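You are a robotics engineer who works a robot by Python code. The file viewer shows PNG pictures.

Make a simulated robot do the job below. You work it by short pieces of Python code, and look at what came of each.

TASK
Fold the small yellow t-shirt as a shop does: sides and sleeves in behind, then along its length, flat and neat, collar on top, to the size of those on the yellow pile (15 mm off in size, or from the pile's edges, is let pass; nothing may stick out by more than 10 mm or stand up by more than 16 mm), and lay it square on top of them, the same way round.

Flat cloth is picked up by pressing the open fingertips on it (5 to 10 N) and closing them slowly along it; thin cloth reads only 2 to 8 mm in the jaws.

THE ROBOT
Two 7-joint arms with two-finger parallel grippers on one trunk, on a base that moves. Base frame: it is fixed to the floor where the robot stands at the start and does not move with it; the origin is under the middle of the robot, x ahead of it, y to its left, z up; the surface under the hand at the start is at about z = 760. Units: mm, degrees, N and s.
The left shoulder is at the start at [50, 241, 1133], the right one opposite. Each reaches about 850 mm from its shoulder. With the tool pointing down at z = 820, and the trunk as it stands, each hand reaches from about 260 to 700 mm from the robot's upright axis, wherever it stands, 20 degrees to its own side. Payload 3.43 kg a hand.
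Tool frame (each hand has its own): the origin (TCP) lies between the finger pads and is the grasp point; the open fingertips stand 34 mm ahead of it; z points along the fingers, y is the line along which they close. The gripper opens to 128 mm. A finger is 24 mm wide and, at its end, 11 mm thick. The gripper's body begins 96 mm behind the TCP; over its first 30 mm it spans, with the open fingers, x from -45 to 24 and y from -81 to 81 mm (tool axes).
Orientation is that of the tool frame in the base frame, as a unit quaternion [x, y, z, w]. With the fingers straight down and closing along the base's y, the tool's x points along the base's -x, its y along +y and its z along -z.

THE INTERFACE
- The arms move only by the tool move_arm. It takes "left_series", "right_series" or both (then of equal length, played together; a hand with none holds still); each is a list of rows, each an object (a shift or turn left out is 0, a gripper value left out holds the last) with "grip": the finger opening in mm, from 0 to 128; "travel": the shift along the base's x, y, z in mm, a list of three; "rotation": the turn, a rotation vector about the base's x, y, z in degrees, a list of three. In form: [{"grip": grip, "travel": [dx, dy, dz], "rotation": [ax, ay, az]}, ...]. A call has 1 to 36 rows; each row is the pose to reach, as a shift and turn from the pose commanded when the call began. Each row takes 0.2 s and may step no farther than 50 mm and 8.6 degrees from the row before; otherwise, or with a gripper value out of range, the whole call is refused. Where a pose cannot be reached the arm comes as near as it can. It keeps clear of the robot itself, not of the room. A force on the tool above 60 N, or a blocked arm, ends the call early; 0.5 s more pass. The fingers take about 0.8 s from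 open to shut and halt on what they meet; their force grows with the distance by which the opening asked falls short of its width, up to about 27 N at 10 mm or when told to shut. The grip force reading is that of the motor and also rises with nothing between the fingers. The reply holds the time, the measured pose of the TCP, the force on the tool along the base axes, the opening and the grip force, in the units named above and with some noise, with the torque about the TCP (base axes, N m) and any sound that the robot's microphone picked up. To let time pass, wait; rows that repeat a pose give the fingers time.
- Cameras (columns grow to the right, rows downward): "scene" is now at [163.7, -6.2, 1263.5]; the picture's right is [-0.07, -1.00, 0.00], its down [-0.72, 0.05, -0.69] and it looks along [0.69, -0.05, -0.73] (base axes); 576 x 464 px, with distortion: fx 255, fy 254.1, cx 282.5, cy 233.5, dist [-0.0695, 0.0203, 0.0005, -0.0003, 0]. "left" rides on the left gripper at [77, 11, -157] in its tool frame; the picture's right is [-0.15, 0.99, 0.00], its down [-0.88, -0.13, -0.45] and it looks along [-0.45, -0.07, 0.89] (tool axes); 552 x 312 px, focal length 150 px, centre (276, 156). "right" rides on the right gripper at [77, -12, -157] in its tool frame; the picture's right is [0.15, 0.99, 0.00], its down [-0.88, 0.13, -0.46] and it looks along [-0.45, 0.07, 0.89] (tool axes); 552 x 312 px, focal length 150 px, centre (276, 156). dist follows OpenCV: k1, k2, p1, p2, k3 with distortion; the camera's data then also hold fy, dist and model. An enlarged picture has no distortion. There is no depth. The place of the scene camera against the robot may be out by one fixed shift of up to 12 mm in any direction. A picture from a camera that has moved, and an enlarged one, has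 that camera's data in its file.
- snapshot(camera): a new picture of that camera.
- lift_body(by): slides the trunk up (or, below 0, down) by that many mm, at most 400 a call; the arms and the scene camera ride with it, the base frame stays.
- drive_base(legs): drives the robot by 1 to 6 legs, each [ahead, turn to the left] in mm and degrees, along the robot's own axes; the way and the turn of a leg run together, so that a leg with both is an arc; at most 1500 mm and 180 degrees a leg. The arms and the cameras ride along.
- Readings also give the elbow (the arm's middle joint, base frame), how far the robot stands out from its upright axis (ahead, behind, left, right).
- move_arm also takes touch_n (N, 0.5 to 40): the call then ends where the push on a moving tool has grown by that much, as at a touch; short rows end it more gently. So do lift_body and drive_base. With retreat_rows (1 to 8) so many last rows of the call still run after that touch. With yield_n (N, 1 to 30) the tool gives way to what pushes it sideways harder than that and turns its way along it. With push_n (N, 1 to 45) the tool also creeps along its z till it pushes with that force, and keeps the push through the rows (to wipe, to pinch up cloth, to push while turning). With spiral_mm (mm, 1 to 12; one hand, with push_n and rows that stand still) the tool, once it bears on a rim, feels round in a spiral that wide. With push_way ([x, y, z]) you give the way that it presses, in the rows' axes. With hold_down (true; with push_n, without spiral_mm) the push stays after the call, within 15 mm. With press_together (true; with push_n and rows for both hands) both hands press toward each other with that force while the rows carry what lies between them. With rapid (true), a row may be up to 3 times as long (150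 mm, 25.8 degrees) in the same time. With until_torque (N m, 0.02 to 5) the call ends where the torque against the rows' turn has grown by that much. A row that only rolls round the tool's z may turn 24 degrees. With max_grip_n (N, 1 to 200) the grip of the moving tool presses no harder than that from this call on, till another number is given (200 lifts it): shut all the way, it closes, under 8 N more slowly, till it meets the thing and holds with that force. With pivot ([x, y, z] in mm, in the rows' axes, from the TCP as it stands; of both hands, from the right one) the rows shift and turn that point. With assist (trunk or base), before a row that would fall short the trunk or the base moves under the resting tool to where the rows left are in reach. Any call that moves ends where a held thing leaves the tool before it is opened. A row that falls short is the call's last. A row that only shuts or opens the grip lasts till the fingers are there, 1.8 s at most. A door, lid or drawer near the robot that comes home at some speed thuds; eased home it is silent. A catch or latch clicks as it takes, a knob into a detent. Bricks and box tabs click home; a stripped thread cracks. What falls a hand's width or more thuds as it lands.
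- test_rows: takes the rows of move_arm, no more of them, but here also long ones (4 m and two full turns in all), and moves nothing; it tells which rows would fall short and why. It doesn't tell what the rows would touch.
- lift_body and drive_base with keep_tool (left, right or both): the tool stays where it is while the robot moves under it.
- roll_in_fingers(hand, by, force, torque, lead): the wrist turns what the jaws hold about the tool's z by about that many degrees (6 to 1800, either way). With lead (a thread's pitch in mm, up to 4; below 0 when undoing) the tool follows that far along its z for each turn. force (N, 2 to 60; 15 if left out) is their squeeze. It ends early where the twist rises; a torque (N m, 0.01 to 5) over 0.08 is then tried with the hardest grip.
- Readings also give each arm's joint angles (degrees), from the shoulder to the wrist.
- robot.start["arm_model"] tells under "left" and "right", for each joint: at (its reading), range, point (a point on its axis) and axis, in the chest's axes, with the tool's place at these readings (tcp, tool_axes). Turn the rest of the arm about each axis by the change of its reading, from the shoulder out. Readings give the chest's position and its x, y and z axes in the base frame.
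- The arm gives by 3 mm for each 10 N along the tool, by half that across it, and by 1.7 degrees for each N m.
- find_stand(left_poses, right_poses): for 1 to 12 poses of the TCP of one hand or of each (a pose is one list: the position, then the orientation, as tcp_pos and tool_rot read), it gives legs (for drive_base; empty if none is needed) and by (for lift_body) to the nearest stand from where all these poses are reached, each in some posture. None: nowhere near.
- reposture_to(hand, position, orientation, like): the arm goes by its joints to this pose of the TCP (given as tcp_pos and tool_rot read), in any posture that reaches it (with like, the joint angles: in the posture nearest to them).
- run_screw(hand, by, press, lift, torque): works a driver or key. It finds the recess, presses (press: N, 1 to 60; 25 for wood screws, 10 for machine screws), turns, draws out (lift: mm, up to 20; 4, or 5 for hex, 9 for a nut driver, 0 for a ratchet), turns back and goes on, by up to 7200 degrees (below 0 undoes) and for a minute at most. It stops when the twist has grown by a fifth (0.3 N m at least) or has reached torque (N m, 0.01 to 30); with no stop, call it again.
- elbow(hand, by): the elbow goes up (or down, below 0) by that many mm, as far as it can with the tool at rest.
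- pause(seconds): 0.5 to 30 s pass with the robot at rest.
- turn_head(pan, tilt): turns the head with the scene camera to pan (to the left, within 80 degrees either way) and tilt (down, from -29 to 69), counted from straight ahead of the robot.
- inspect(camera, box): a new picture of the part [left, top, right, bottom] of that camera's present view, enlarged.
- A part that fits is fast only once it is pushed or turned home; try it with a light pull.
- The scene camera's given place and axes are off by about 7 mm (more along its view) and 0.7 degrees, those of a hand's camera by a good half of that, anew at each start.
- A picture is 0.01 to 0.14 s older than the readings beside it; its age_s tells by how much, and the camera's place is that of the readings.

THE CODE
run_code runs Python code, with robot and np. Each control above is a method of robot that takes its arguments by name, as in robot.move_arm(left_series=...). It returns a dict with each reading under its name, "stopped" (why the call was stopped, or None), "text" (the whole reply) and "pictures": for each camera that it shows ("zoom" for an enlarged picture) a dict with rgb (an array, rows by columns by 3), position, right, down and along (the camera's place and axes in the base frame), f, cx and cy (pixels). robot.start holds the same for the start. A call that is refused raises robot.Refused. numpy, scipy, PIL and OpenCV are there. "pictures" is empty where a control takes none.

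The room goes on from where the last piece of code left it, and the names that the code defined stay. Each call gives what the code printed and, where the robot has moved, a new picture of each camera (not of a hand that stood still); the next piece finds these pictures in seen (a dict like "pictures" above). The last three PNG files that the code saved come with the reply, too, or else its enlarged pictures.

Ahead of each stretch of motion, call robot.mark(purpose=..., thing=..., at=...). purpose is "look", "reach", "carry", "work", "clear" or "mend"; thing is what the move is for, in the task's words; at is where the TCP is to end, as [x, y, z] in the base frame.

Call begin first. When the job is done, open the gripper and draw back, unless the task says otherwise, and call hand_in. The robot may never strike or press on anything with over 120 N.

Request:
begin()

```text
The code runs in /workdir/runs/start0.
time_s: 0.0
left_tcp_pos: [403.6, 176.6, 1031.1]
left_tool_rot: [-0.001, 1.0, -0.001, 0.0]
left_contact_force: [0.0, 0.0, 0.0]
left_wrist_torque: [0.0, 0.0, 0.0]
left_opening: 128.0
left_finger_force: 0.1
left_joint angles: [111.1, 44.0, -90.4, 109.7, -70.7, 98.1, -112.8]
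left_elbow: [271.0, 442.0, 1218.0]
right_tcp_pos: [421.3, -128.9, 1062.5]
right_tool_rot: [0.001, 1.0, 0.0, 0.0]
right_contact_force: [0.0, 0.0, 0.0]
right_wrist_torque: [0.0, 0.0, 0.0]
right_opening: 128.0
right_finger_force: 0.1
right_joint angles: [117.8, 33.5, -94.8, 100.2, -65.3, 96.4, -112.8]
right_elbow: [289.0, -396.0, 1257.0]
trunk travel left (down, up): [-304.0, 97.0]
robot x, y, heading: [3.8, 1.1, -0.2]
stands out: [470.0, 280.0, 500.0, 460.0]
chest position: [0.1, -0.0, 1132.6]
chest axes: [[1.0, 0.0, 0.0], [0.0, 1.0, 0.0], [0.0, 0.0, 1.0]]
head pan, tilt: [-3.8, 46.5]
at 0 s; pictures: scene, right, left
```

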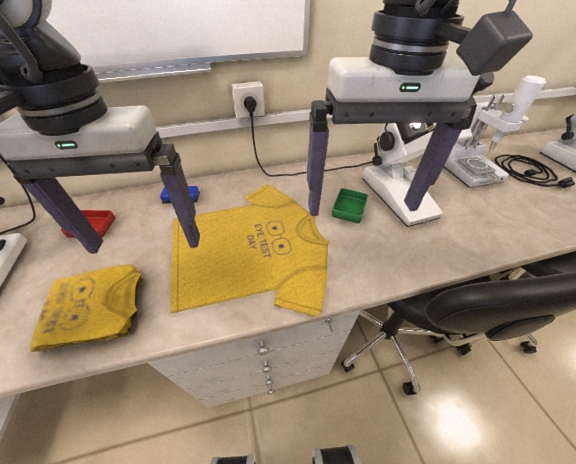

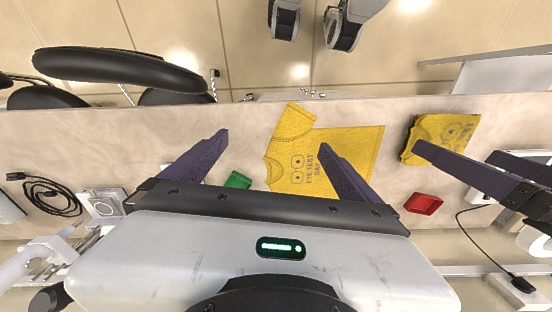

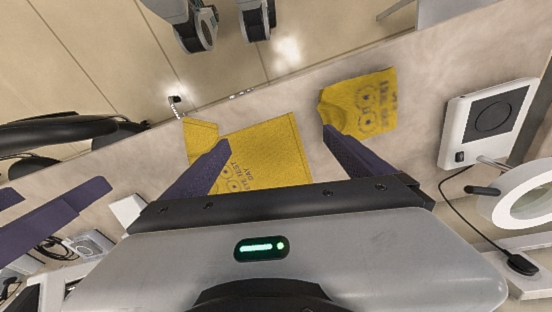

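```python
import numpy as np, cv2
from PIL import Image
print(robot.start.keys())
for k,p in robot.start['pictures'].items():
    print(k,{a:(b if a!='rgb' else b.shape) for a,b in p.items()})
print(robot.start['arm_model'])
z1=robot.inspect(camera='scene',box=[150,165,350,330])
z2=robot.inspect(camera='scene',box=[15,240,165,365])
for z in (z1,z2):
    print({a:(b if a!='rgb' else b.shape) for a,b in z['pictures']['zoom'].items()})
```

```text
dict_keys(['stopped', 'text', 'time_s', 'left_tcp_pos', 'left_tool_rot', 'left_contact_force', 'left_wrist_torque', 'left_opening', 'left_finger_force', 'left_joint angles', 'left_elbow', 'right_tcp_pos', 'right_tool_rot', 'right_contact_force', 'right_wrist_torque', 'right_opening', 'right_finger_force', 'right_joint angles', 'right_elbow', 'trunk travel left (down, up)', 'robot x, y, heading', 'stands out', 'chest position', 'chest axes', 'head pan, tilt', 'pictures', 'arm_model'])
scene {'position': array([ 163.7,   -6.2, 1263.5]), 'right': array([-0.0661, -0.9978,  0.    ]), 'down': array([-0.7244,  0.048 , -0.6878]), 'along': array([ 0.6863, -0.0454, -0.7259]), 'f': 255.0, 'cx': 282.5, 'cy': 233.5, 'fy': 254.1, 'dist': array([-0.0695,  0.0203,  0.0005, -0.0003,  0.    ]), 'model': 'radial', 'age_s': 0.023, 'rgb': (464, 576, 3)}
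right {'position': array([ 343.5, -140.3, 1219. ]), 'right': array([-1.437e-01,  9.896e-01,  8.000e-04]), 'down': array([0.8808, 0.1276, 0.4559]), 'along': array([ 0.451 ,  0.0662, -0.89  ]), 'f': 149.8, 'cx': 276.0, 'cy': 156.0, 'age_s': 0.031, 'rgb': (312, 552, 3)}
left {'position': array([ 326.3,  188.2, 1187.8]), 'right': array([ 1.451e-01,  9.894e-01, -5.000e-04]), 'down': array([ 0.8809, -0.129 ,  0.4555]), 'along': array([ 0.4505, -0.0666, -0.8902]), 'f': 149.8, 'cx': 276.0, 'cy': 156.0, 'age_s': 0.02, 'rgb': (312, 552, 3)}
{'left': {'at': [111.15, 43.99, -90.41, 109.72, -70.67, 98.13, -112.79], 'range': [[-66.0, 170.0], [-23.0, 147.0], [-147.0, 147.0], [2.0, 144.0], [-164.0, 164.0], [-115.0, 115.0], [-172.0, 172.0]], 'point': [[50.0, 176.7, 0.0], [50.0, 241.1, 0.0], [112.4, 305.7, 24.1], [271.0, 442.1, 85.3], [325.1, 362.8, 105.5], [403.8, 176.8, 134.5], [403.7, 176.8, 79.5]], 'axis': [[0.0, -1.0, 0.0], [-0.3608, 0.0, 0.9326], [-0.671, -0.6945, -0.2596], [0.3561, 0.0052, -0.9344], [-0.3858, 0.9116, -0.1419], [0.921, 0.3895, -0.0011], [0.0008, 0.0009, 1.0]], 'slides': [False, False, False, False, False, False, False], 'tcp': [403.6, 176.6, -101.5], 'tool_axes': [[-1.0, -0.0024, 0.0009], [-0.0024, 1.0, -0.0009], [-0.0008, -0.0009, -1.0]]}, 'right': {'at': [117.79, 33.53, -94.75, 100.23, -65.28, 96.37, -112.8], 'range': [[-66.0, 170.0], [-23.0, 147.0], [-147.0, 147.0], [2.0, 144.0], [-164.0, 164.0], [-115.0, 115.0], [-172.0, 172.0]], 'point': [[50.0, -176.8, 0.0], [50.0, -241.2, 0.0], [118.6, -292.5, 36.1], [289.1, -395.8, 124.1], [342.6, -315.8, 143.1], [421.4, -129.0, 165.8], [421.4, -129.0, 110.8]], 'axis': [[0.0, -1.0, 0.0], [0.4662, 0.0, -0.8847], [0.7374, -0.5524, 0.3886], [-0.4241, 0.0691, 0.903], [0.3863, 0.9156, 0.1114], [-0.9214, 0.3886, 0.0007], [-0.0005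, 0.0007, -1.0]], 'slides': [False, False, False, False, False, False, False], 'tcp': [421.3, -128.8, -70.2], 'tool_axes': [[-1.0, 0.0013, 0.0005], [0.0013, 1.0, 0.0007], [-0.0005, 0.0007, -1.0]]}}
{'position': array([ 163.7,   -6.2, 1263.5]), 'right': array([-0.0661, -0.9978,  0.    ]), 'down': array([-0.7244,  0.048 , -0.6878]), 'along': array([ 0.6863, -0.0454, -0.7259]), 'f': 692.4, 'cx': 379.5, 'cy': 190.9, 'age_s': 0.023, 'rgb': (461, 576, 3)}
{'position': array([ 163.7,   -6.2, 1263.5]), 'right': array([-0.0661, -0.9978,  0.    ]), 'down': array([-0.7244,  0.048 , -0.6878]), 'along': array([ 0.6863, -0.0454, -0.7259]), 'f': 881.8, 'cx': 984.4, 'cy': -22.8, 'age_s': 0.023, 'rgb': (461, 576, 3)}
at 0 s; pictures: 002_zoom.png, 003_zoom.png
```

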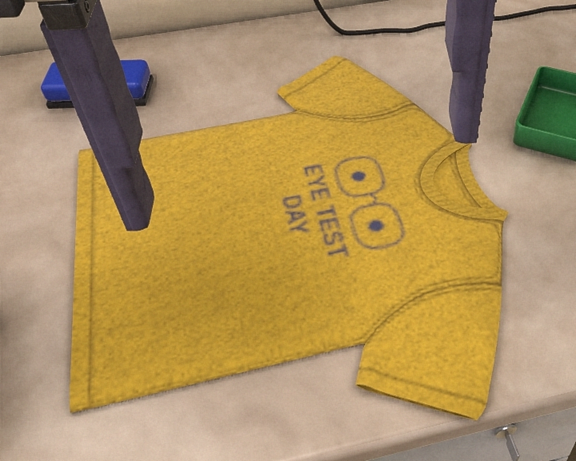

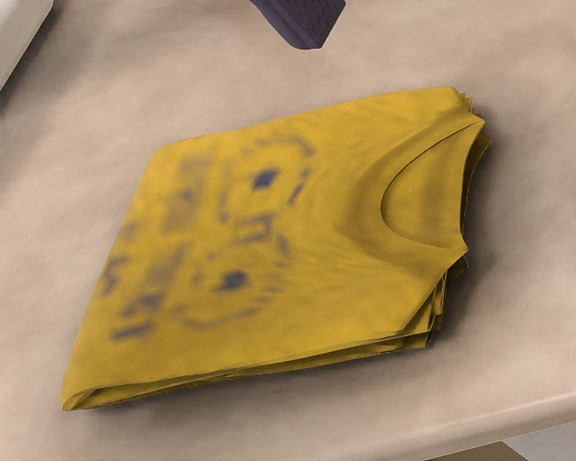

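```python
def proj(p,P):
    P=np.asarray(P,float); d=P-p['position']
    x=d@p['right']; y=d@p['down']; z=d@p['along']
    x=x/z; y=y/z
    if 'dist' in p and p.get('dist') is not None:
        k1,k2,p1,p2,k3=p['dist']; r2=x*x+y*y
        f=1+k1*r2+k2*r2*r2+k3*r2**3
        x,y=x*f+2*p1*x*y+p2*(r2+2*x*x), y*f+p1*(r2+2*y*y)+2*p2*x*y
    return np.stack([p['cx']+p['f']*x,p['cy']+p.get('fy',p['f'])*y],-1),z
def ray(p,u,v):
    x=(u-p['cx'])/p['f']; y=(v-p['cy'])/p.get('fy',p['f'])
    if 'dist' in p and p.get('dist') is not None:
        K=np.array([[p['f'],0,p['cx']],[0,p.get('fy',p['f']),p['cy']],[0,0,1]])
        x,y=cv2.undistortPoints(np.array([[[u,v]]],float),K,np.array(p['dist']))[0,0]
    d=p['right']*x+p['down']*y+p['along']
    return d/np.linalg.norm(d)
def hit(p,u,v,z=760):
    d=ray(p,u,v); t=(z-p['position'][2])/d[2]
    return p['position']+t*d
def top(p,x0,x1,y0,y1,z=760,s=1.5,grid=50,name=None):
    # picture: up = +x, left = +y
    H=int((x1-x0)*s); W=int((y1-y0)*s)
    X=x1-(np.arange(H)+.5)/s; Y=y1-(np.arange(W)+.5)/s
    XX,YY=np.meshgrid(X,Y,indexing='ij')
    uv,zz=proj(p,np.stack([XX,YY,np.full_like(XX,z)],-1))
    uv[zz<=0]=-10
    im=cv2.remap(np.ascontiguousarray(p['rgb']),uv[...,0].astype(np.float32),uv[...,1].astype(np.float32),cv2.INTER_CUBIC)
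    if grid:
        ov=im.copy()
        for x in range(int(np.ceil(x0/grid))*grid,int(x1)+1,grid):
            r=int((x1-x)*s); cv2.line(ov,(0,r),(W,r),(0,0,255),1)
        for y in range(int(np.ceil(y0/grid))*grid,int(y1)+1,grid):
            c=int((y1-y)*s); cv2.line(ov,(c,0),(c,H),(0,0,255),1)
        im=cv2.addWeighted(im,.75,ov,.25,0)
        for x in range(int(np.ceil(x0/grid))*grid,int(x1)+1,grid):
            r=int((x1-x)*s); cv2.putText(im,str(x),(2,r-2),0,.4,(0,0,255),1)
        for y in range(int(np.ceil(y0/grid))*grid,int(y1)+1,grid):
            c=int((y1-y)*s); cv2.putText(im,str(y),(c+2,12),0,.4,(0,0,255),1)
    if name: Image.fromarray(im).save(name)
    return im
S0=robot.start['pictures']
top(S0['scene'],300,900,-300,550,s=1.4,name='t_scene.png')
top(S0['right'],300,900,-300,550,s=1.4,name='t_right.png')
top(S0['left'],300,900,-300,550,s=1.4,name='t_left.png')
Z1=z1['pictures']['zoom']; Z2=z2['pictures']['zoom']
pts={'hemN':(72,413),'hemF':(79,150),'pitN':(363,344),'slN1':(356,384),'slN2':(480,419),'shN':(502,282),'neckN':(509,216),'neckF':(470,143),'shF':(417,104),'slF2':(339,55),'slF1':(277,93),'pitF':(296,112)}
for k,v in pts.items(): print(k,hit(Z1,*v,762).round(1))
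```

```text
hemN [419.8 212.7 762. ]
hemF [718.3 275.4 762. ]
pitN [465.1 -12.5 762. ]
slN1 [429.6  -5.2 762. ]
slN2 [394.3 -98.  762. ]
shN [ 519.6 -138.7  762. ]
neckN [ 596.3 -160.   762. ]
neckF [ 701.8 -138.6  762. ]
shF [770.3 -88.9 762. ]
slF2 [870.1  -3.2 762. ]
slF1 [800.7  70.  762. ]
pitF [765.3  47.6 762. ]
at 0 s; pictures: t_scene.png, t_right.png, t_left.png
```

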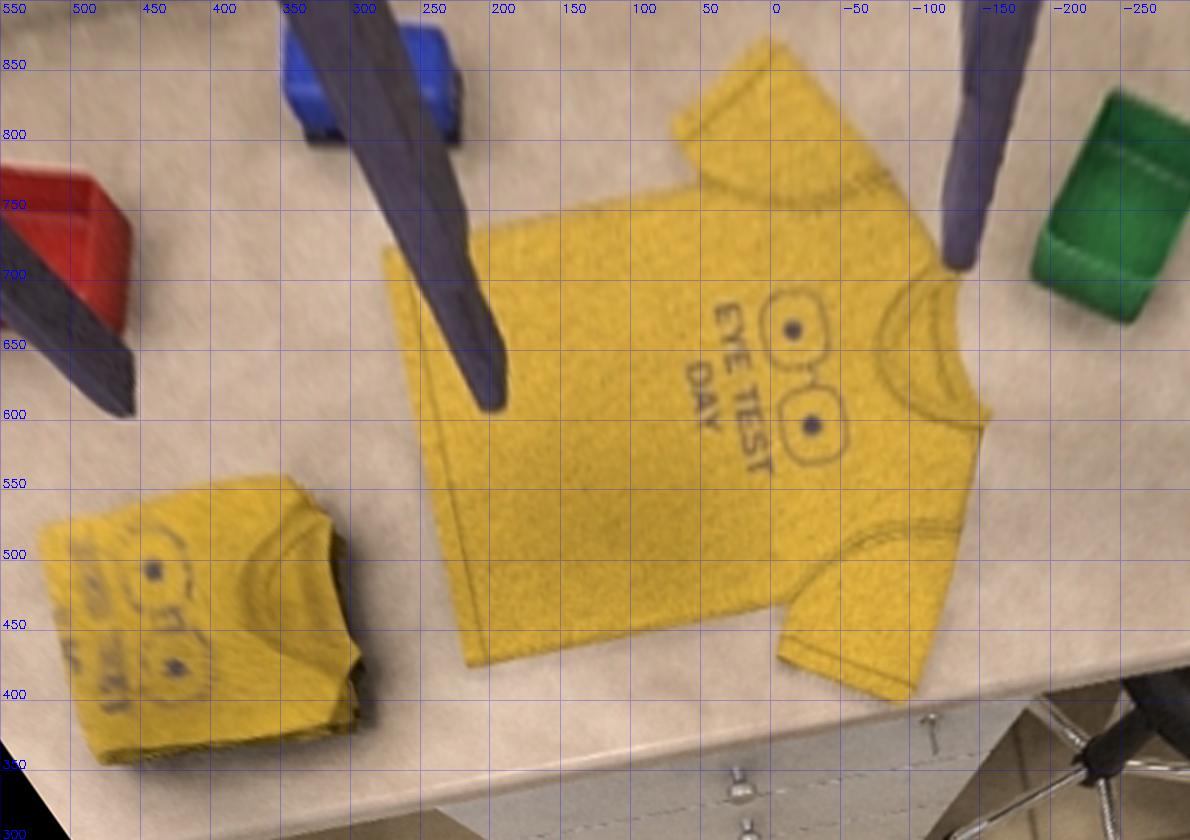

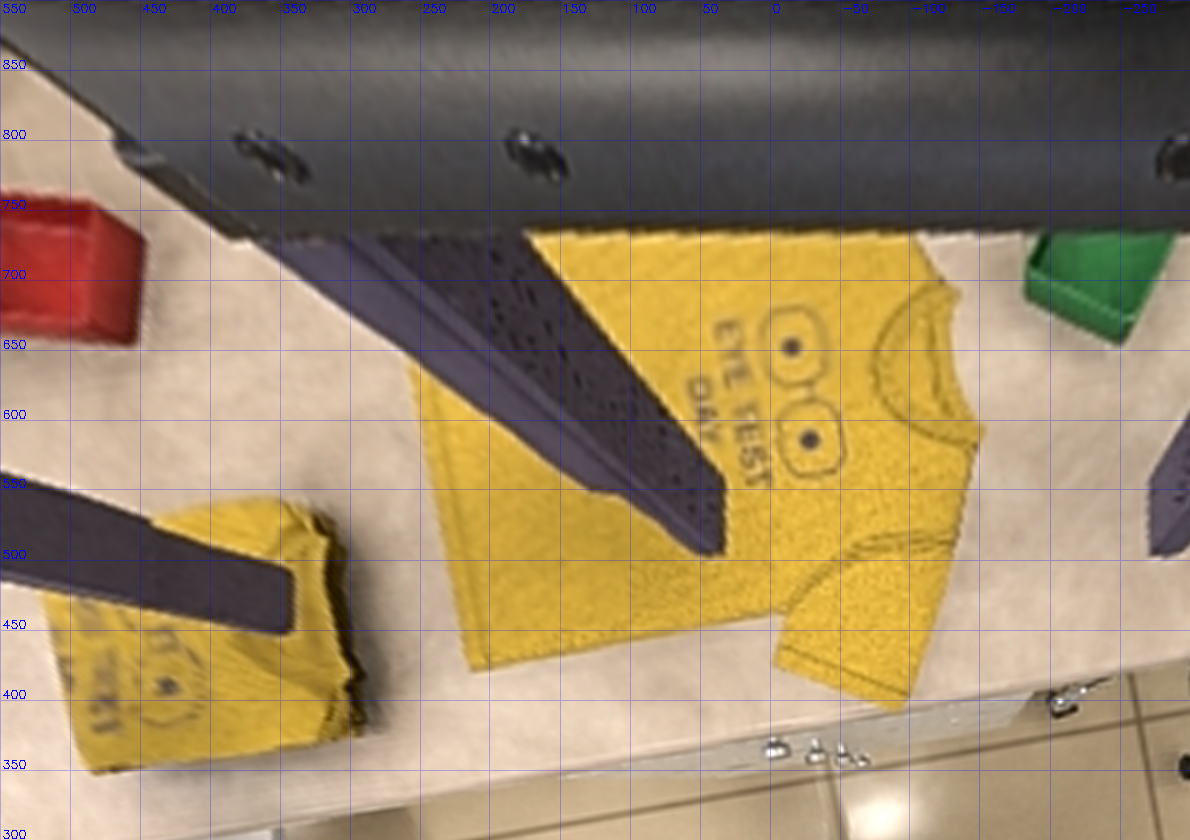

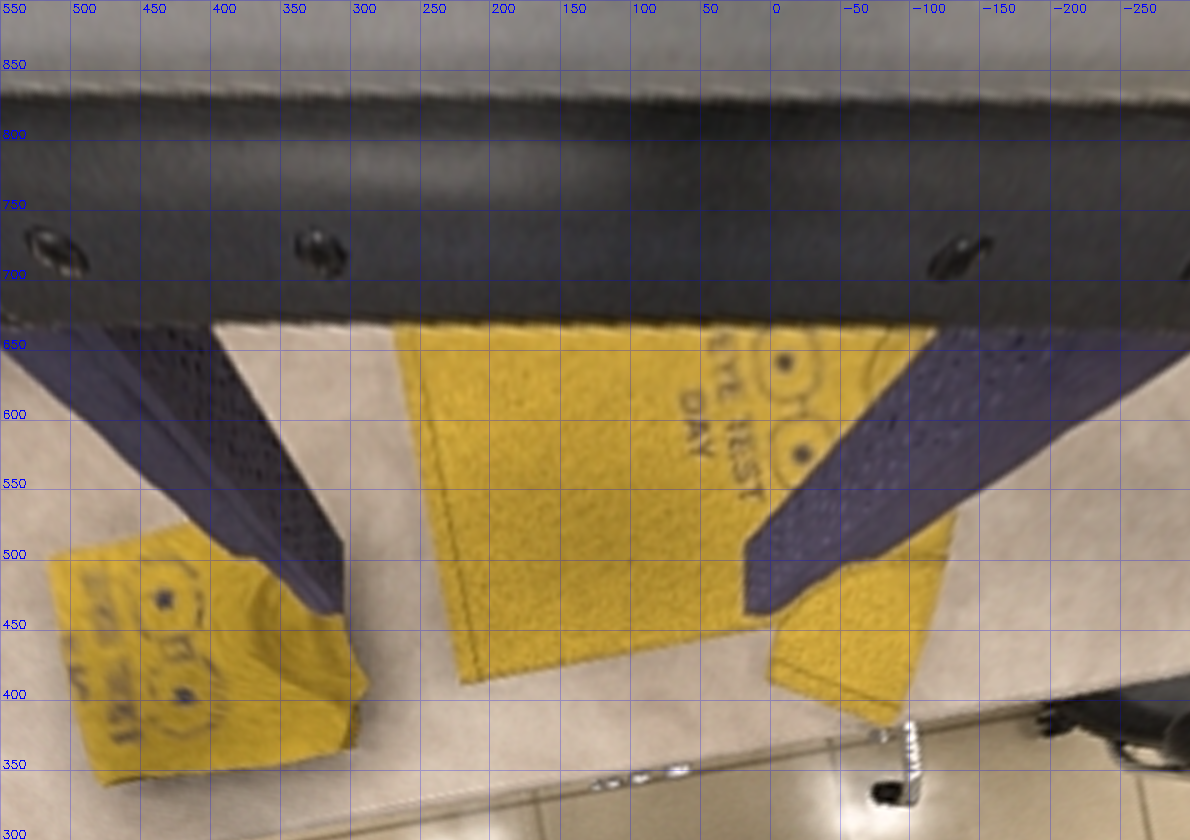

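```python
a=robot.inspect(camera='scene',box=[255,245,345,320])['pictures']['zoom']
b=robot.inspect(camera='scene',box=[85,280,165,345])['pictures']['zoom']
c=robot.inspect(camera='right',box=[390,105,490,175])['pictures']['zoom']
ZS_a,ZS_b,ZR_pile=a,b,c
```

```text
at 0 s; pictures: 004_zoom.png, 005_zoom.png, 006_zoom.png
```

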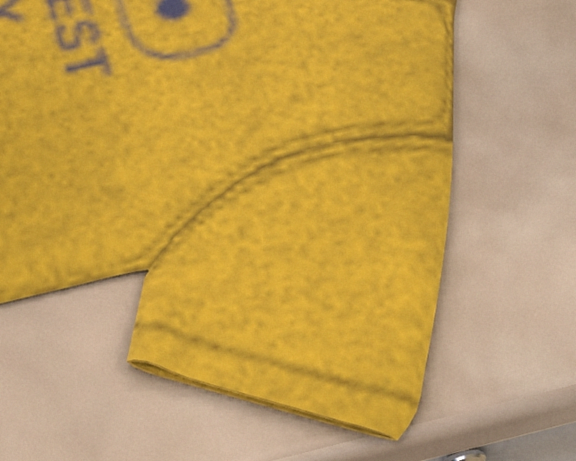

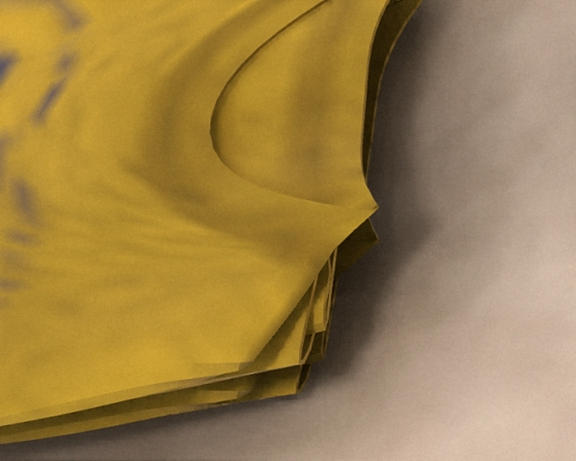

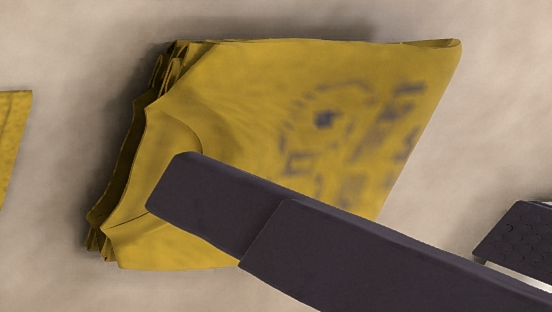

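```python
ZR_shirt=robot.inspect(camera='right',box=[250,92,400,200])['pictures']['zoom']
ZL_shirt=robot.inspect(camera='left',box=[170,100,325,200])['pictures']['zoom']
ZL_pile=robot.inspect(camera='left',box=[305,58,415,150])['pictures']['zoom']
```

```text
at 0 s; pictures: 007_zoom.png, 008_zoom.png, 009_zoom.png
```

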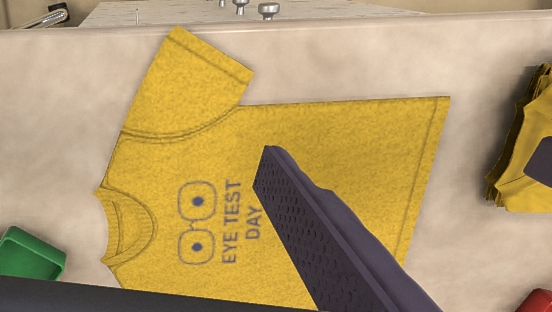

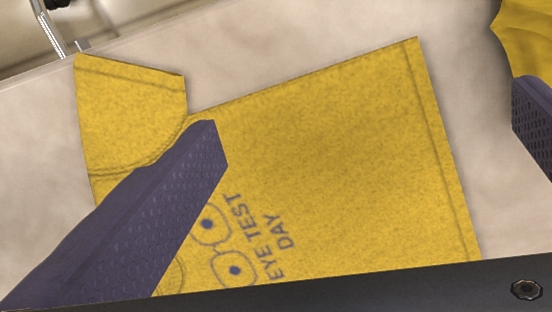

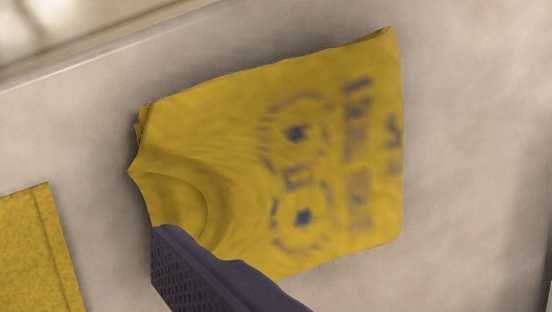

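```python
from scipy.optimize import least_squares
from scipy.spatial.transform import Rotation as Rot
def corr(p,c):
    # c: 3 shifts (camera axes), 3 turns (deg, camera axes)
    R=np.stack([p['right'],p['down'],p['along']],1)
    U,_,Vt=np.linalg.svd(R); R=U@Vt
    q=dict(p); q['position']=p['position']+R@c[:3]
    R2=R@Rot.from_rotvec(np.radians(c[3:6])).as_matrix()
    q['right'],q['down'],q['along']=R2.T
    return q
obs=[]
for k,v in {'hemN':(72,413),'pitN':(363,344),'slN1':(356,384),'slN2':(480,419),'neckN':(509,216),'eyeN':(376,226),'eyeF':(358,176),'neckF':(470,143)}.items(): obs.append(('scene',Z1,k,v))
for k,v in {'hemN':(450,96),'pitN':(238,106),'slN1':(254,72),'slN2':(176,25),'neckN':(93,193),'eyeN':(198,201),'eyeF':(197,247),'neckF':(101,262)}.items(): obs.append(('right',ZR_shirt,k,v))
for k,v in {'hemN':(417,36),'pitN':(188,116),'slN1':(185,75),'slN2':(76,52),'eyeN':(207,224),'eyeF':(235,270)}.items(): obs.append(('left',ZL_shirt,k,v))
for k,v in {'PeyeN':(233,280),'PeyeF':(264,179),'PneckN':(468,249),'PneckF':(486,122),'Pcor':(63,409)}.items(): obs.append(('scene',Z2,k,v))
for k,v in {'PeyeN':(295,134),'PeyeF':(304,217),'PneckN':(127,172),'Pcor':(391,26)}.items(): obs.append(('left',ZL_pile,k,v))
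for k,v in {'PeyeN':(324,119),'PneckN':(144,108),'PneckF':(104,229),'Pcor':(461,40)}.items(): obs.append(('right',ZR_pile,k,v))
names=sorted({o[2] for o in obs})
x0=[0]*18+[763]
for n in names:
    o=[o for o in obs if o[2]==n][0]; x0+=list(hit(o[1],*o[3],763 if n[0]!='P' else 785))
ci={'scene':0,'right':6,'left':12}
def res(x,zfix=None):
    r=[]
    for cam,p,n,uv in obs:
        P=x[19+3*names.index(n):][:3]
        r+=list((proj(corr(p,x[ci[cam]:ci[cam]+6]),P)[0]-uv)/1.2)
    for n in names:
        if n[0]!='P': r.append((x[19+3*names.index(n)+2]-x[18])/0.7)
    r+=list(x[0:3]/6)+list(x[3:6]/.5)+list(x[6:9]/2.5)+list(x[9:12]/.3)+list(x[12:15]/2.5)+list(x[15:18]/.3)
    if zfix: r.append((x[18]-zfix)/.5)
    return np.array(r)
s=least_squares(res,np.array(x0,float))
print(s.cost,s.x[:18].reshape(3,6).round(2),s.x[18])
for n in names: print(n,s.x[19+3*names.index(n):][:3].round(1))
CC={k:s.x[i:i+6].copy() for k,i in ci.items()}
f1=robot.inspect(camera='scene',box=[60,200,220,270])['pictures']['zoom']
f2=robot.inspect(camera='scene',box=[295,170,435,235])['pictures']['zoom']
for p,h,nm in((f1,'left','f1.png'),(f2,'right','f2.png')):
    im=p['rgb'].copy(); T=np.array(robot.start[h+'_tcp_pos']); R=Rot.from_quat(robot.start[h+'_tool_rot']).as_matrix()
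    for q,col in ((p,(255,0,0)),(corr(p,CC['scene']),(0,255,0))):
        for sy in(-1,1):
            for xx in(-12,12):
                for yy in (64,75):
                    u=proj(q,T+R@np.array([xx,sy*yy,34]))[0]; cv2.circle(im,tuple(int(round(t)) for t in u),2,col,-1)
    Image.fromarray(im).resize((1152,int(im.shape[0]*2))).save(nm)
```

```text
13.495268764509587 [[-4.9   6.61  1.6  -0.25 -0.1   0.38]
 [-0.05 -1.5  -2.16  0.26  0.2   0.02]
 [-0.09  2.48  1.55 -0.2   0.04 -0.27]] 755.3771218152016
Pcor [341.  462.1 780.6]
PeyeF [466.4 417.5 787.7]
PeyeN [402.4 404.3 785.7]
PneckF [500.6 297.5 786.1]
PneckN [413.  280.8 783.4]
eyeF [652.4 -11.1 755.5]
eyeN [585.4 -24.6 755.5]
hemN [416.5 221.2 755.2]
neckF [ 693.5 -131.8  755.4]
neckN [ 590.3 -153.   755.3]
pitN [460.6  -5.8 755.4]
slN1 [423.    2.3 755.4]
slN2 [387.9 -89.8 755.4]
at 0 s; pictures: f1.png, f2.png
```

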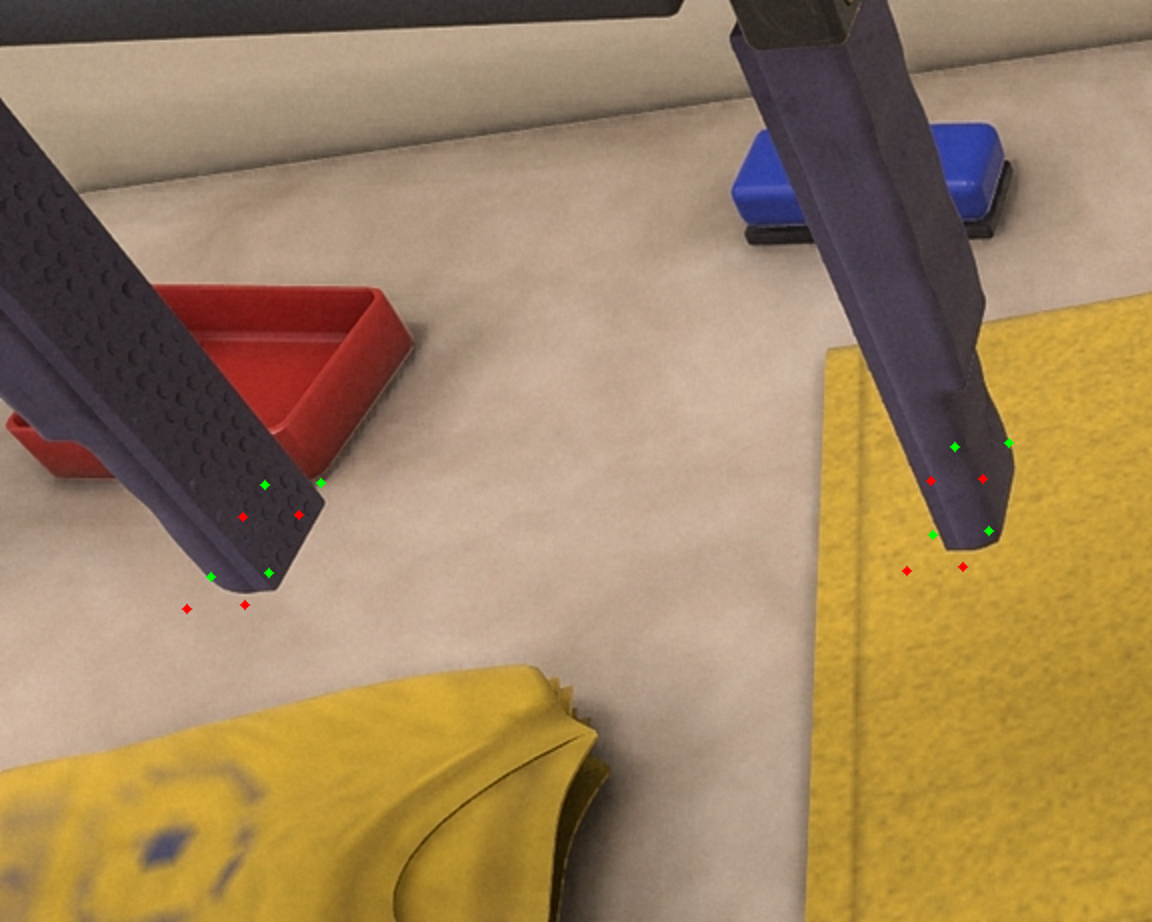

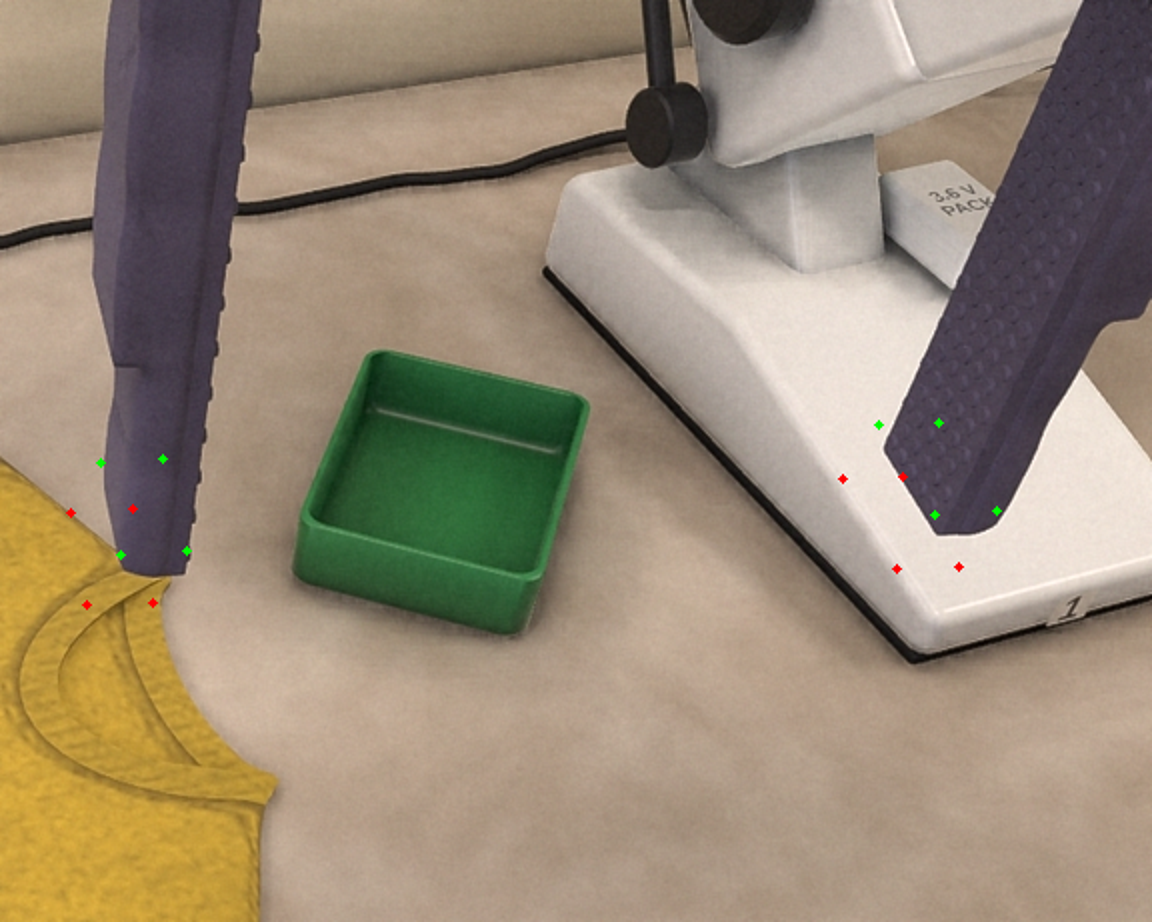

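```python
def tipP(h,sx,sy,yy=64,rd=None):
    rd=rd or robot.start
    T=np.array(rd[h+'_tcp_pos']); R=Rot.from_quat(rd[h+'_tool_rot']).as_matrix()
    return lambda w,l: T+R@np.array([sx*w,sy*yy,l])
kn=[('scene',f1,tipP('left',1,1),(276/2,589/2)),('scene',f1,tipP('left',-1,1),(325/2,503/2)),('scene',f1,tipP('left',1,-1),(947/2,549/2)),
('scene',f2,tipP('right',1,1),(184/2,574/2)),('scene',f2,tipP('right',1,-1),(936/2,534/2)),('scene',f2,tipP('right',-1,-1),(885/2,449/2)),
('left',ZL_shirt,tipP('left',1,-1),(213,121)),('left',ZL_shirt,tipP('left',-1,-1),(227,166)),('left',ZL_pile,tipP('left',1,1),(152,227)),('left',ZL_pile,tipP('left',-1,1),(151,283)),
('right',ZR_shirt,tipP('right',1,1),(265,146)),('right',ZR_shirt,tipP('right',-1,1),(252,190))]
def res2(x,zfix=None):
    r=list(res(x[:-2],zfix))
    for cam,p,F,uv in kn:
        r+=list((proj(corr(p,x[ci[cam]:ci[cam]+6]),F(x[-2],x[-1]))[0]-uv)/2.0)
    r+=[(x[-2]-12)/1.5,(x[-1]-34)/1]
    return np.array(r)
s2=least_squares(res2,np.r_[s.x,12,34])
print(s2.cost,s2.x[:18].reshape(3,6).round(2),s2.x[18],s2.x[-2:])
print(res2(s2.x)[-26:-2].round(1))
for n in names: print(n,s2.x[19+3*names.index(n):][:3].round(1))
CC={k:s2.x[i:i+6].copy() for k,i in ci.items()}
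zt=s2.x[18]
Zc=corr(Z1,CC['scene'])
PT={k:hit(Zc,*v,zt) for k,v in pts.items()}
ax=(PT['hemN']+PT['hemF'])/2-(PT['neckN']+PT['neckF'])/2
print('axis angle',np.degrees(np.arctan2(-ax[0],ax[1])))
ev=ax/np.linalg.norm(ax); eu=np.array([ev[1],-ev[0],0])
for k,v in PT.items(): print(k,v.round(1),round(v@eu,1),round(v@ev,1))
Zp=corr(Z2,CC['scene'])
for k,(uv,z) in {'foldN':((63,409),781),'foldF':((153,152),783),'shF':((452,87),783),'neckF':((486,122),786),'neckN':((468,249),784),'shN':((402,333),780),'hemN':((429,346),762)}.items():
    v=hit(Zp,*uv,z); print('pile',k,v.round(1),round(v@eu,1),round(v@ev,1))
sc=corr(S0['scene'],CC['scene'])
for uv in [(0,396),(200,347),(400,298),(570,254)]:
    v=hit(sc,*uv,zt-2); print('edge',v.round(1),round(v@eu,1),round(v@ev,1))
```

```text
20.971476875206726 [[-6.8   2.25  1.36 -0.4   0.01  0.34]
 [ 1.   -0.13 -3.31  0.17  0.2   0.04]
 [ 0.28  3.43  1.17 -0.32  0.05 -0.26]] 758.5036225277674 [11.4143445  34.47840262]
[ 0.1 -0.1  0.1 -0.4 -1.7  0.2  1.9 -0.6  0.1  0.1 -0.5 -0.1  0.7 -0.7
  0.9  0.1 -0.9  0.3 -0.4 -0.2  0.3  0.6  0.4 -0.6]
Pcor [342.4 460.5 784.7]
PeyeF [466.9 415.7 792. ]
PeyeN [403.4 402.9 789.7]
PneckF [501.2 296.8 790.1]
PneckN [414.1 280.4 787.2]
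eyeF [652.9 -10.4 758.6]
eyeN [586.1 -23.8 758.6]
hemN [417.8 221.3 758.4]
neckF [ 693.9 -130.9  758.5]
neckN [ 591.  -152.   758.4]
pitN [461.7  -5.  758.5]
slN1 [424.2   3.1 758.5]
slN2 [389.3 -88.7 758.5]
axis angle 10.983756733214292
hemN [417.2 220.7 758.5] 451.6 137.2
hemF [714.2 281.1 758.5] 754.6 139.9
pitN [460.8  -4.8 758.5] 451.4 -92.5
slN1 [425.5   2.7 758.5] 418.2 -78.4
slN2 [389.8 -89.8 758.5] 365.6 -162.5
shN [ 513.9 -130.6  758.5] 479.6 -226.2
neckN [ 589.7 -152.1  758.5] 549.9 -261.6
neckF [ 694.  -131.1  758.5] 656.3 -261.0
shF [762.1 -82.  758.5] 732.5 -225.7
slF2 [861.1   2.7 758.5] 845.9 -161.4
slF1 [793.6  75.8 758.5] 793.5 -76.8
pitF [758.5  53.7 758.5] 754.8 -91.8
pile foldN [343.5 463.8 781. ] 425.6 389.8
pile foldF [497.8 502.8 783. ] 584.5 398.8
pile shF [535.4 331.9 783. ] 588.9 223.8
pile neckF [503.2 298.7 786. ] 550.9 197.3
pile neckN [416.4 282.9 784. ] 462.7 198.4
pile shN [371.3 305.2 780. ] 422.7 228.9
pile hemN [370.6 298.8 762. ] 420.7 222.7
edge [278.1 494.5 756.5] 367.2 432.5
edge [344.2 150.2 756.5] 366.5 81.9
edge [ 418.6 -276.6  756.5] 358.2 -351.2
edge [ 503.4 -785.   756.5] 344.6 -866.5
at 0 s; pictures: none, as the robot has not moved
```

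```python
def tri(lst):
    A=np.zeros((3,3)); b=np.zeros(3)
    for p,uv in lst:
        d=ray(p,*uv); M=np.eye(3)-np.outer(d,d); A+=M; b+=M@p['position']
    return np.linalg.solve(A,b)
w1=robot.inspect(camera='right',box=[220,0,420,112])['pictures']['zoom']
w2=robot.inspect(camera='left',box=[130,0,350,124])['pictures']['zoom']
w3=robot.inspect(camera='scene',box=[140,290,420,464])['pictures']['zoom']
```

```text
at 0 s; pictures: 012_zoom.png, 013_zoom.png, 014_zoom.png
```

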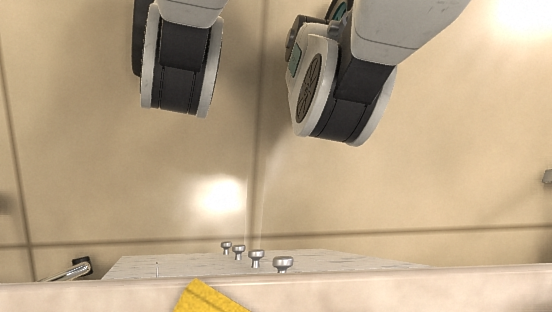

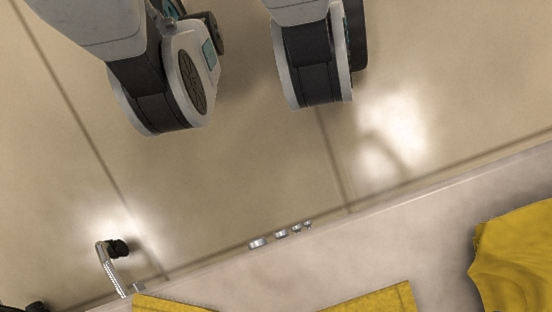

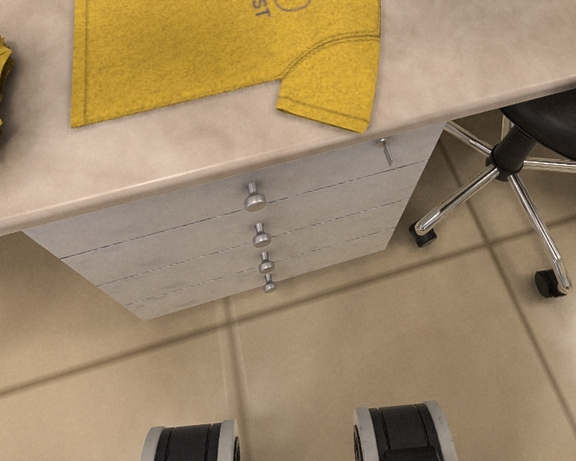

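```python
W1=corr(w1,CC['right']);W2=corr(w2,CC['left']);W3=corr(w3,CC['scene'])
print('kneeR',tri([(W1,(176,112)),(W2,(175,131)),(W3,(398,405))]))
print('kneeL',tri([(W1,(330,141)),(W2,(320,105)),(W3,(192,425))]))
for a_,b_,c_ in [((283,265),(258,243),(255,202)),((256,255),(282,234),(262,240)),((226,245),(308,224),(269,287))]:
    v=tri([(W1,a_),(W2,b_),(W3,c_)]); print('knob',v.round(),v@eu,v@ev)
print('chair wheel',hit(W3,548,290,10),hit(W3,422,240,10))
print('chair back',tri([(corr(S0['right'],CC['right']),(207,82)),(sc,(426,312))]))
def UV(u,v,z): return eu*u+ev*v+np.array([0,0,z])
r=robot.test_rows(left_series=[{'travel':list(UV(700,120,795)-np.array(robot.start['left_tcp_pos'])),'rotation':[0,0,11]}])
print(r['text'])
r=robot.test_rows(right_series=[{'travel':list(UV(700,-200,795)-np.array(robot.start['right_tcp_pos'])),'rotation':[0,0,11]}])
print(r['text']); print(r.keys())
```

```text
kneeR [ 182.64176898 -128.64380946  403.80466595]
kneeL [182.98384555 130.43218044 405.03313608]
knob [366.  34. 646.] 365.97148504916646 -35.96811602177158
knob [366.  34. 488.] 366.29196914230977 -36.12763621047966
knob [368.  35. 174.] 367.9006874791697 -35.29857156639301
chair wheel [ 349.42301226 -557.13777755   10.        ] [ 464.72770955 -311.51404789   10.        ]
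chair back [ 376.03793525 -319.90967041  763.97524775]
left hand would fall short: row 1 (row 1: the arm is stretched; short by 14.0 mm and 0.0 degrees; no clear posture reaches the last pose from here; it does with the base 100.0 mm ahead and 0.0 to the left; it does with the tool turned by [3.0, -15.0, 0.0] degrees about the base axes; with assist the robot looks for a place from which the rows are in reach)
right hand would fall short: row 1 (row 1: joint 4, 7 at its end (1 is at the shoulder); short by 115.0 mm and 3.0 degrees; no clear posture reaches the last pose from here; it does with the base 200.0 mm ahead and 0.0 to the left; with assist the robot looks for a place from which the rows are in reach)
dict_keys(['stopped', 'text', 'right hand would fall short', 'pictures'])
at 0 s; pictures: scene
```

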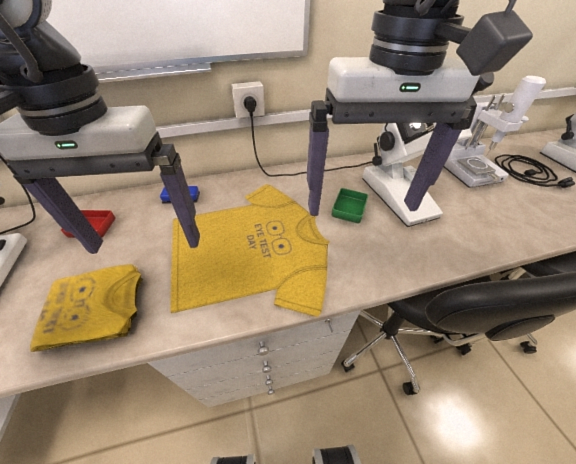

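```python
TH=np.degrees(np.arctan2(eu[1],eu[0]))
Rdown=Rot.from_quat([0,1,0,0])
def ORI(phi,tx=0,ty=0):
    # phi: yaw in table frame; tx: lean about the closing axis (+ = body leans away from camera side); ty: lean about tool x
    return Rot.from_euler('z',TH+phi,degrees=True)*Rdown*Rot.from_euler('y',tx,degrees=True)*Rot.from_euler('x',ty,degrees=True)
print(ORI(0,20).as_matrix().round(2))
ST={k:robot.start[k] for k in robot.start if k!='pictures'}
def cur(h): return np.array(ST[h+'_tcp_pos'],float),Rot.from_quat(ST[h+'_tool_rot'])
def rows_from(h,poses,base=None):
    p0,R0=base or cur(h); out=[]
    for P,R,g in poses:
        row={'travel':[float(t) for t in (P-p0)],'rotation':[float(t) for t in np.degrees((R*R0.inv()).as_rotvec())]}
        if g is not None: row['grip']=float(g)
        out.append(row)
    return out
for tilt in (10,15,20,25):
    L=[(UV(420,200,950),ORI(45,0),None),(UV(420,200,950),ORI(90,tilt),None),(UV(420,60,850),ORI(90,tilt),None)]
    Rr=[(UV(420,-200,950),ORI(-45,0),None),(UV(420,-200,950),ORI(-90,tilt),None),(UV(420,-60,850),ORI(-90,tilt),None)]
    print(tilt,robot.test_rows(left_series=rows_from('left',L),right_series=rows_from('right',Rr))['text'])
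for tilt in (0,-5,-10):
    L=[(UV(350,150,950),ORI(0,0),None),(UV(350,100,950),ORI(0,0),None),(UV(350,-50,820),ORI(0,tilt),None)]
    Rr=[(UV(470,-200,950),ORI(-90,0),None),(UV(470,-200,950),ORI(-179,tilt),None),(UV(470,-50,820),ORI(-179,tilt),None)]
    print('out',tilt,robot.test_rows(left_series=rows_from('left',L),right_series=rows_from('right',Rr))['text'])
```

```text
[[-0.92 -0.19 -0.34]
 [-0.18  0.98 -0.07]
 [ 0.34  0.   -0.94]]
10 every row is in reach
15 every row is in reach
20 every row is in reach
25 every row is in reach
out 0 every row is in reach
out -5 every row is in reach
out -10 every row is in reach
at 0 s; pictures: scene
```

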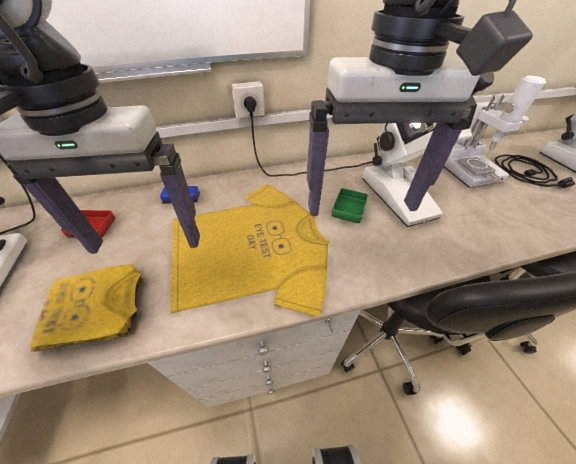

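```python
for tilt,sep in ((0,200),(0,160),(0,120),(5,120),(10,120),(10,100),(15,100),(0,20)):
    L=[(UV(420,200,950),ORI(45,0),None),(UV(420,200,950),ORI(90,tilt),None),(UV(420,sep/2,850),ORI(90,tilt),None)]
    Rr=[(UV(420,-200,950),ORI(-45,0),None),(UV(420,-200,950),ORI(-90,tilt),None),(UV(420,-sep/2,850),ORI(-90,tilt),None)]
    print(tilt,sep,robot.test_rows(left_series=rows_from('left',L),right_series=rows_from('right',Rr))['text'][:260])
g1=robot.inspect(camera='scene',box=[290,0,576,228])
```

```text
0 200 every row is in reach
0 160 every row is in reach
0 120 right hand would fall short: row 3 (row 3: the arm would meet the other arm; short by 8.0 mm and 0.0 degrees; another posture of the arm reaches the last pose; with assist the robot looks for a place from which the rows are in reach)
5 120 every row is in reach
10 120 every row is in reach
10 100 every row is in reach
15 100 every row is in reach
0 20 left hand would fall short: row 3 (row 3: the arm would meet the other arm; short by 55.0 mm and 0.0 degrees; another posture of the arm reaches the last pose; with assist the robot looks for a place from which the rows are in reach)
right hand would fall shor
at 0 s; pictures: scene, 034_zoom.png
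```

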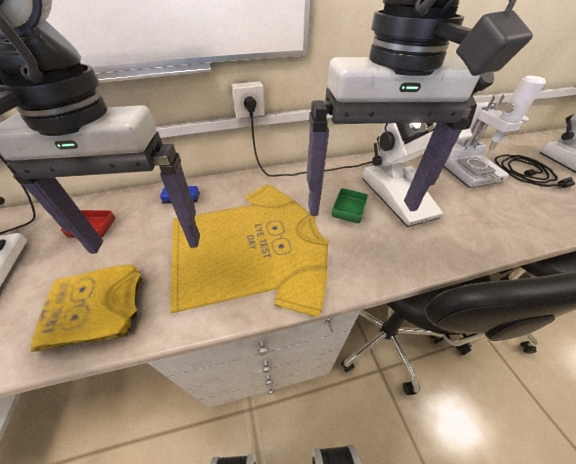

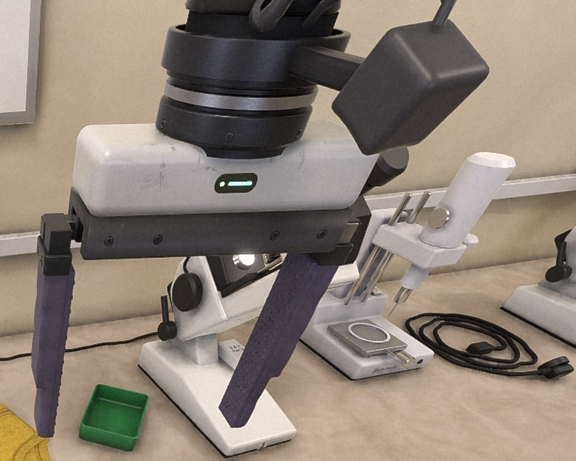

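```python
def upd(r,show=True):
    for k,v in r.items():
        if k not in('pictures',): ST[k]=v
    if show:
        print('t',r.get('time_s'),'stopped:',r.get('stopped'))
        for h in('left','right'):
            if h+'_tcp_pos' in r:
                P=np.array(r[h+'_tcp_pos']); F=np.array(r[h+'_contact_force'])
                print(h,'uvz',np.round([P@eu,P@ev,P[2]],1),'F',np.round([F@eu,F@ev,F[2]],1),'open',r[h+'_opening'],'ff',r[h+'_finger_force'],'q',r[h+'_joint angles'])
    return r
robot.mark(purpose='reach',thing='small yellow t-shirt',at=[float(t) for t in UV(687,120,800)])
r=upd(robot.drive_base(legs=[[100,11.2]]))
print(r['text'])
```

```text
t 5.8 stopped: stopped in leg 1: the robot was blocked (base on something outside, ahead, 0.19 m up); the commanded pose is now the measured one
left uvz [ 474.6  142.3 1031. ] F [-0.6 -1.1  1.7] open 128.0 ff 0.1 q [111.1, 44.0, -90.4, 109.7, -70.7, 98.1, -112.8]
right uvz [ 471.9 -163.7 1062.4] F [-0.8  0.3  0.8] open 128.0 ff 0.1 q [117.8, 33.5, -94.8, 100.2, -65.3, 96.4, -112.8]
time_s: 5.8
left_tcp_pos: [438.8, 230.1, 1031.0]
left_tool_rot: [-0.064, 0.998, -0.001, -0.001]
left_contact_force: [-0.4, -1.2, 1.7]
left_wrist_torque: [0.26, -0.11, 0.02]
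left_opening: 128.0
left_finger_force: 0.1
left_joint angles: [111.1, 44.0, -90.4, 109.7, -70.7, 98.1, -112.8]
left_elbow: [274.0, 477.0, 1218.0]
right_tcp_pos: [494.4, -70.8, 1062.4]
right_tool_rot: [-0.062, 0.998, 0.0, -0.001]
right_contact_force: [-0.8, 0.1, 0.8]
right_wrist_torque: [0.01, -0.19, 0.04]
right_opening: 128.0
right_finger_force: 0.1
right_joint angles: [117.8, 33.5, -94.8, 100.2, -65.3, 96.4, -112.8]
right_elbow: [396.0, -352.0, 1257.0]
trunk travel left (down, up): [-304.0, 97.0]
robot x, y, heading: [61.0, 2.8, 7.0]
stands out: [470.0, 280.0, 500.0, 460.0]
chest position: [60.3, 4.7, 1132.6]
chest axes: [[0.9922, 0.1244, -0.0002], [-0.1244, 0.9922, 0.0], [0.0002, 0.0001, 1.0]]
head pan, tilt: [-3.8, 46.6]
stops so far: 1
stopped in leg 1: the robot was blocked (base on something outside, ahead, 0.19 m up); the commanded pose is now the measured one
at 6 s; pictures: scene, right, left
```

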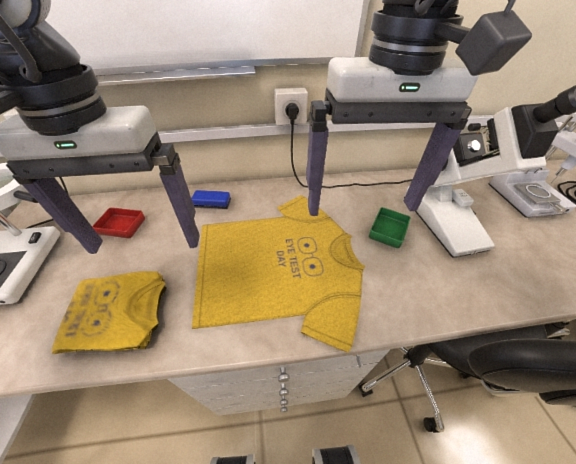

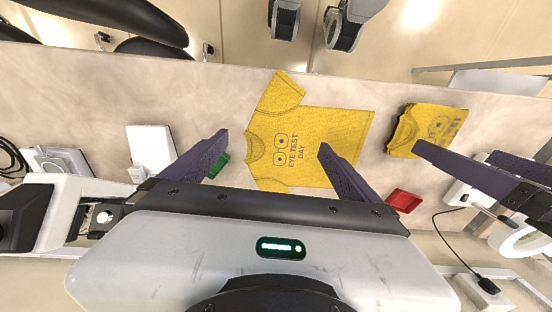

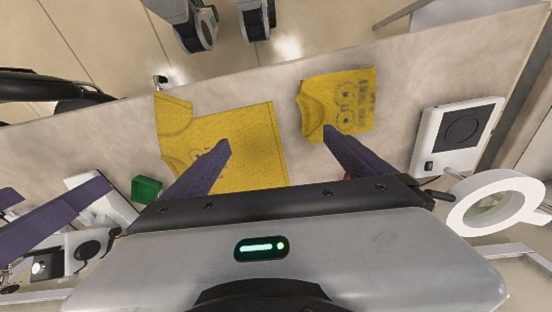

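```python
def zoom(cam,box): return corr(robot.inspect(camera=cam,box=box)['pictures']['zoom'],CC[cam])
def topuv(p,u0,u1,v0,v1,z=759,s=2,grid=50,name=None,marks=()):
    H=int((u1-u0)*s); W=int((v1-v0)*s)
    U=u1-(np.arange(H)+.5)/s; V=v1-(np.arange(W)+.5)/s
    UU,VV=np.meshgrid(U,V,indexing='ij')
    P=UU[...,None]*eu+VV[...,None]*ev+np.array([0,0,z])
    uv,zz=proj(p,P); uv[zz<=0]=-10
    im=cv2.remap(np.ascontiguousarray(p['rgb']),uv[...,0].astype(np.float32),uv[...,1].astype(np.float32),cv2.INTER_CUBIC)
    if grid:
        ov=im.copy()
        us=range(int(np.ceil(u0/grid))*grid,int(u1)+1,grid); vs=range(int(np.ceil(v0/grid))*grid,int(v1)+1,grid)
        for x in us: r=int((u1-x)*s); cv2.line(ov,(0,r),(W,r),(0,0,255),1)
        for y in vs: c=int((v1-y)*s); cv2.line(ov,(c,0),(c,H),(0,0,255),1)
        im=cv2.addWeighted(im,.78,ov,.22,0)
        for x in us: r=int((u1-x)*s); cv2.putText(im,str(x),(2,r-2),0,.45,(0,0,255),1)
        for y in vs: c=int((v1-y)*s); cv2.putText(im,str(y),(c+2,12),0,.45,(0,0,255),1)
    for (mu,mv) in marks: cv2.circle(im,(int((v1-mv)*s),int((u1-mu)*s)),4,(255,0,0),-1)
    if name: Image.fromarray(im).save(name)
    return im
def boxfor(cam,pic,u0,u1,v0,v1,z=759,pad=4):
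    P=np.array([UV(u,v,z) for u in(u0,(u0+u1)/2,u1) for v in(v0,(v0+v1)/2,v1)])
    uv=proj(pic,P)[0]; H,W=pic['rgb'].shape[:2]
    return [int(max(0,uv[:,0].min()-pad)),int(max(0,uv[:,1].min()-pad)),int(min(W,uv[:,0].max()+pad)),int(min(H,uv[:,1].max()+pad))]
def look(cam,u0,u1,v0,v1,z=759,s=2,name=None,marks=(),grid=50):
    pic=robot.snapshot(camera=cam)['pictures'][cam]
    p=zoom(cam,boxfor(cam,pic,u0,u1,v0,v1,z))
    topuv(p,u0,u1,v0,v1,z,s,grid,name or cam+'_top.png',marks)
    return p
old=[(v@eu,v@ev) for v in PT.values()]
A1=look('scene',340,880,-300,180,marks=old)
A2=look('right',340,880,-300,180,marks=old)
d=robot.inspect(camera='scene',box=[160,330,420,464])['pictures']['zoom']; Image.fromarray(d['rgb']).save('dr.png')
```

```text
at 6 s; pictures: scene_top.png, right_top.png, dr.png
```

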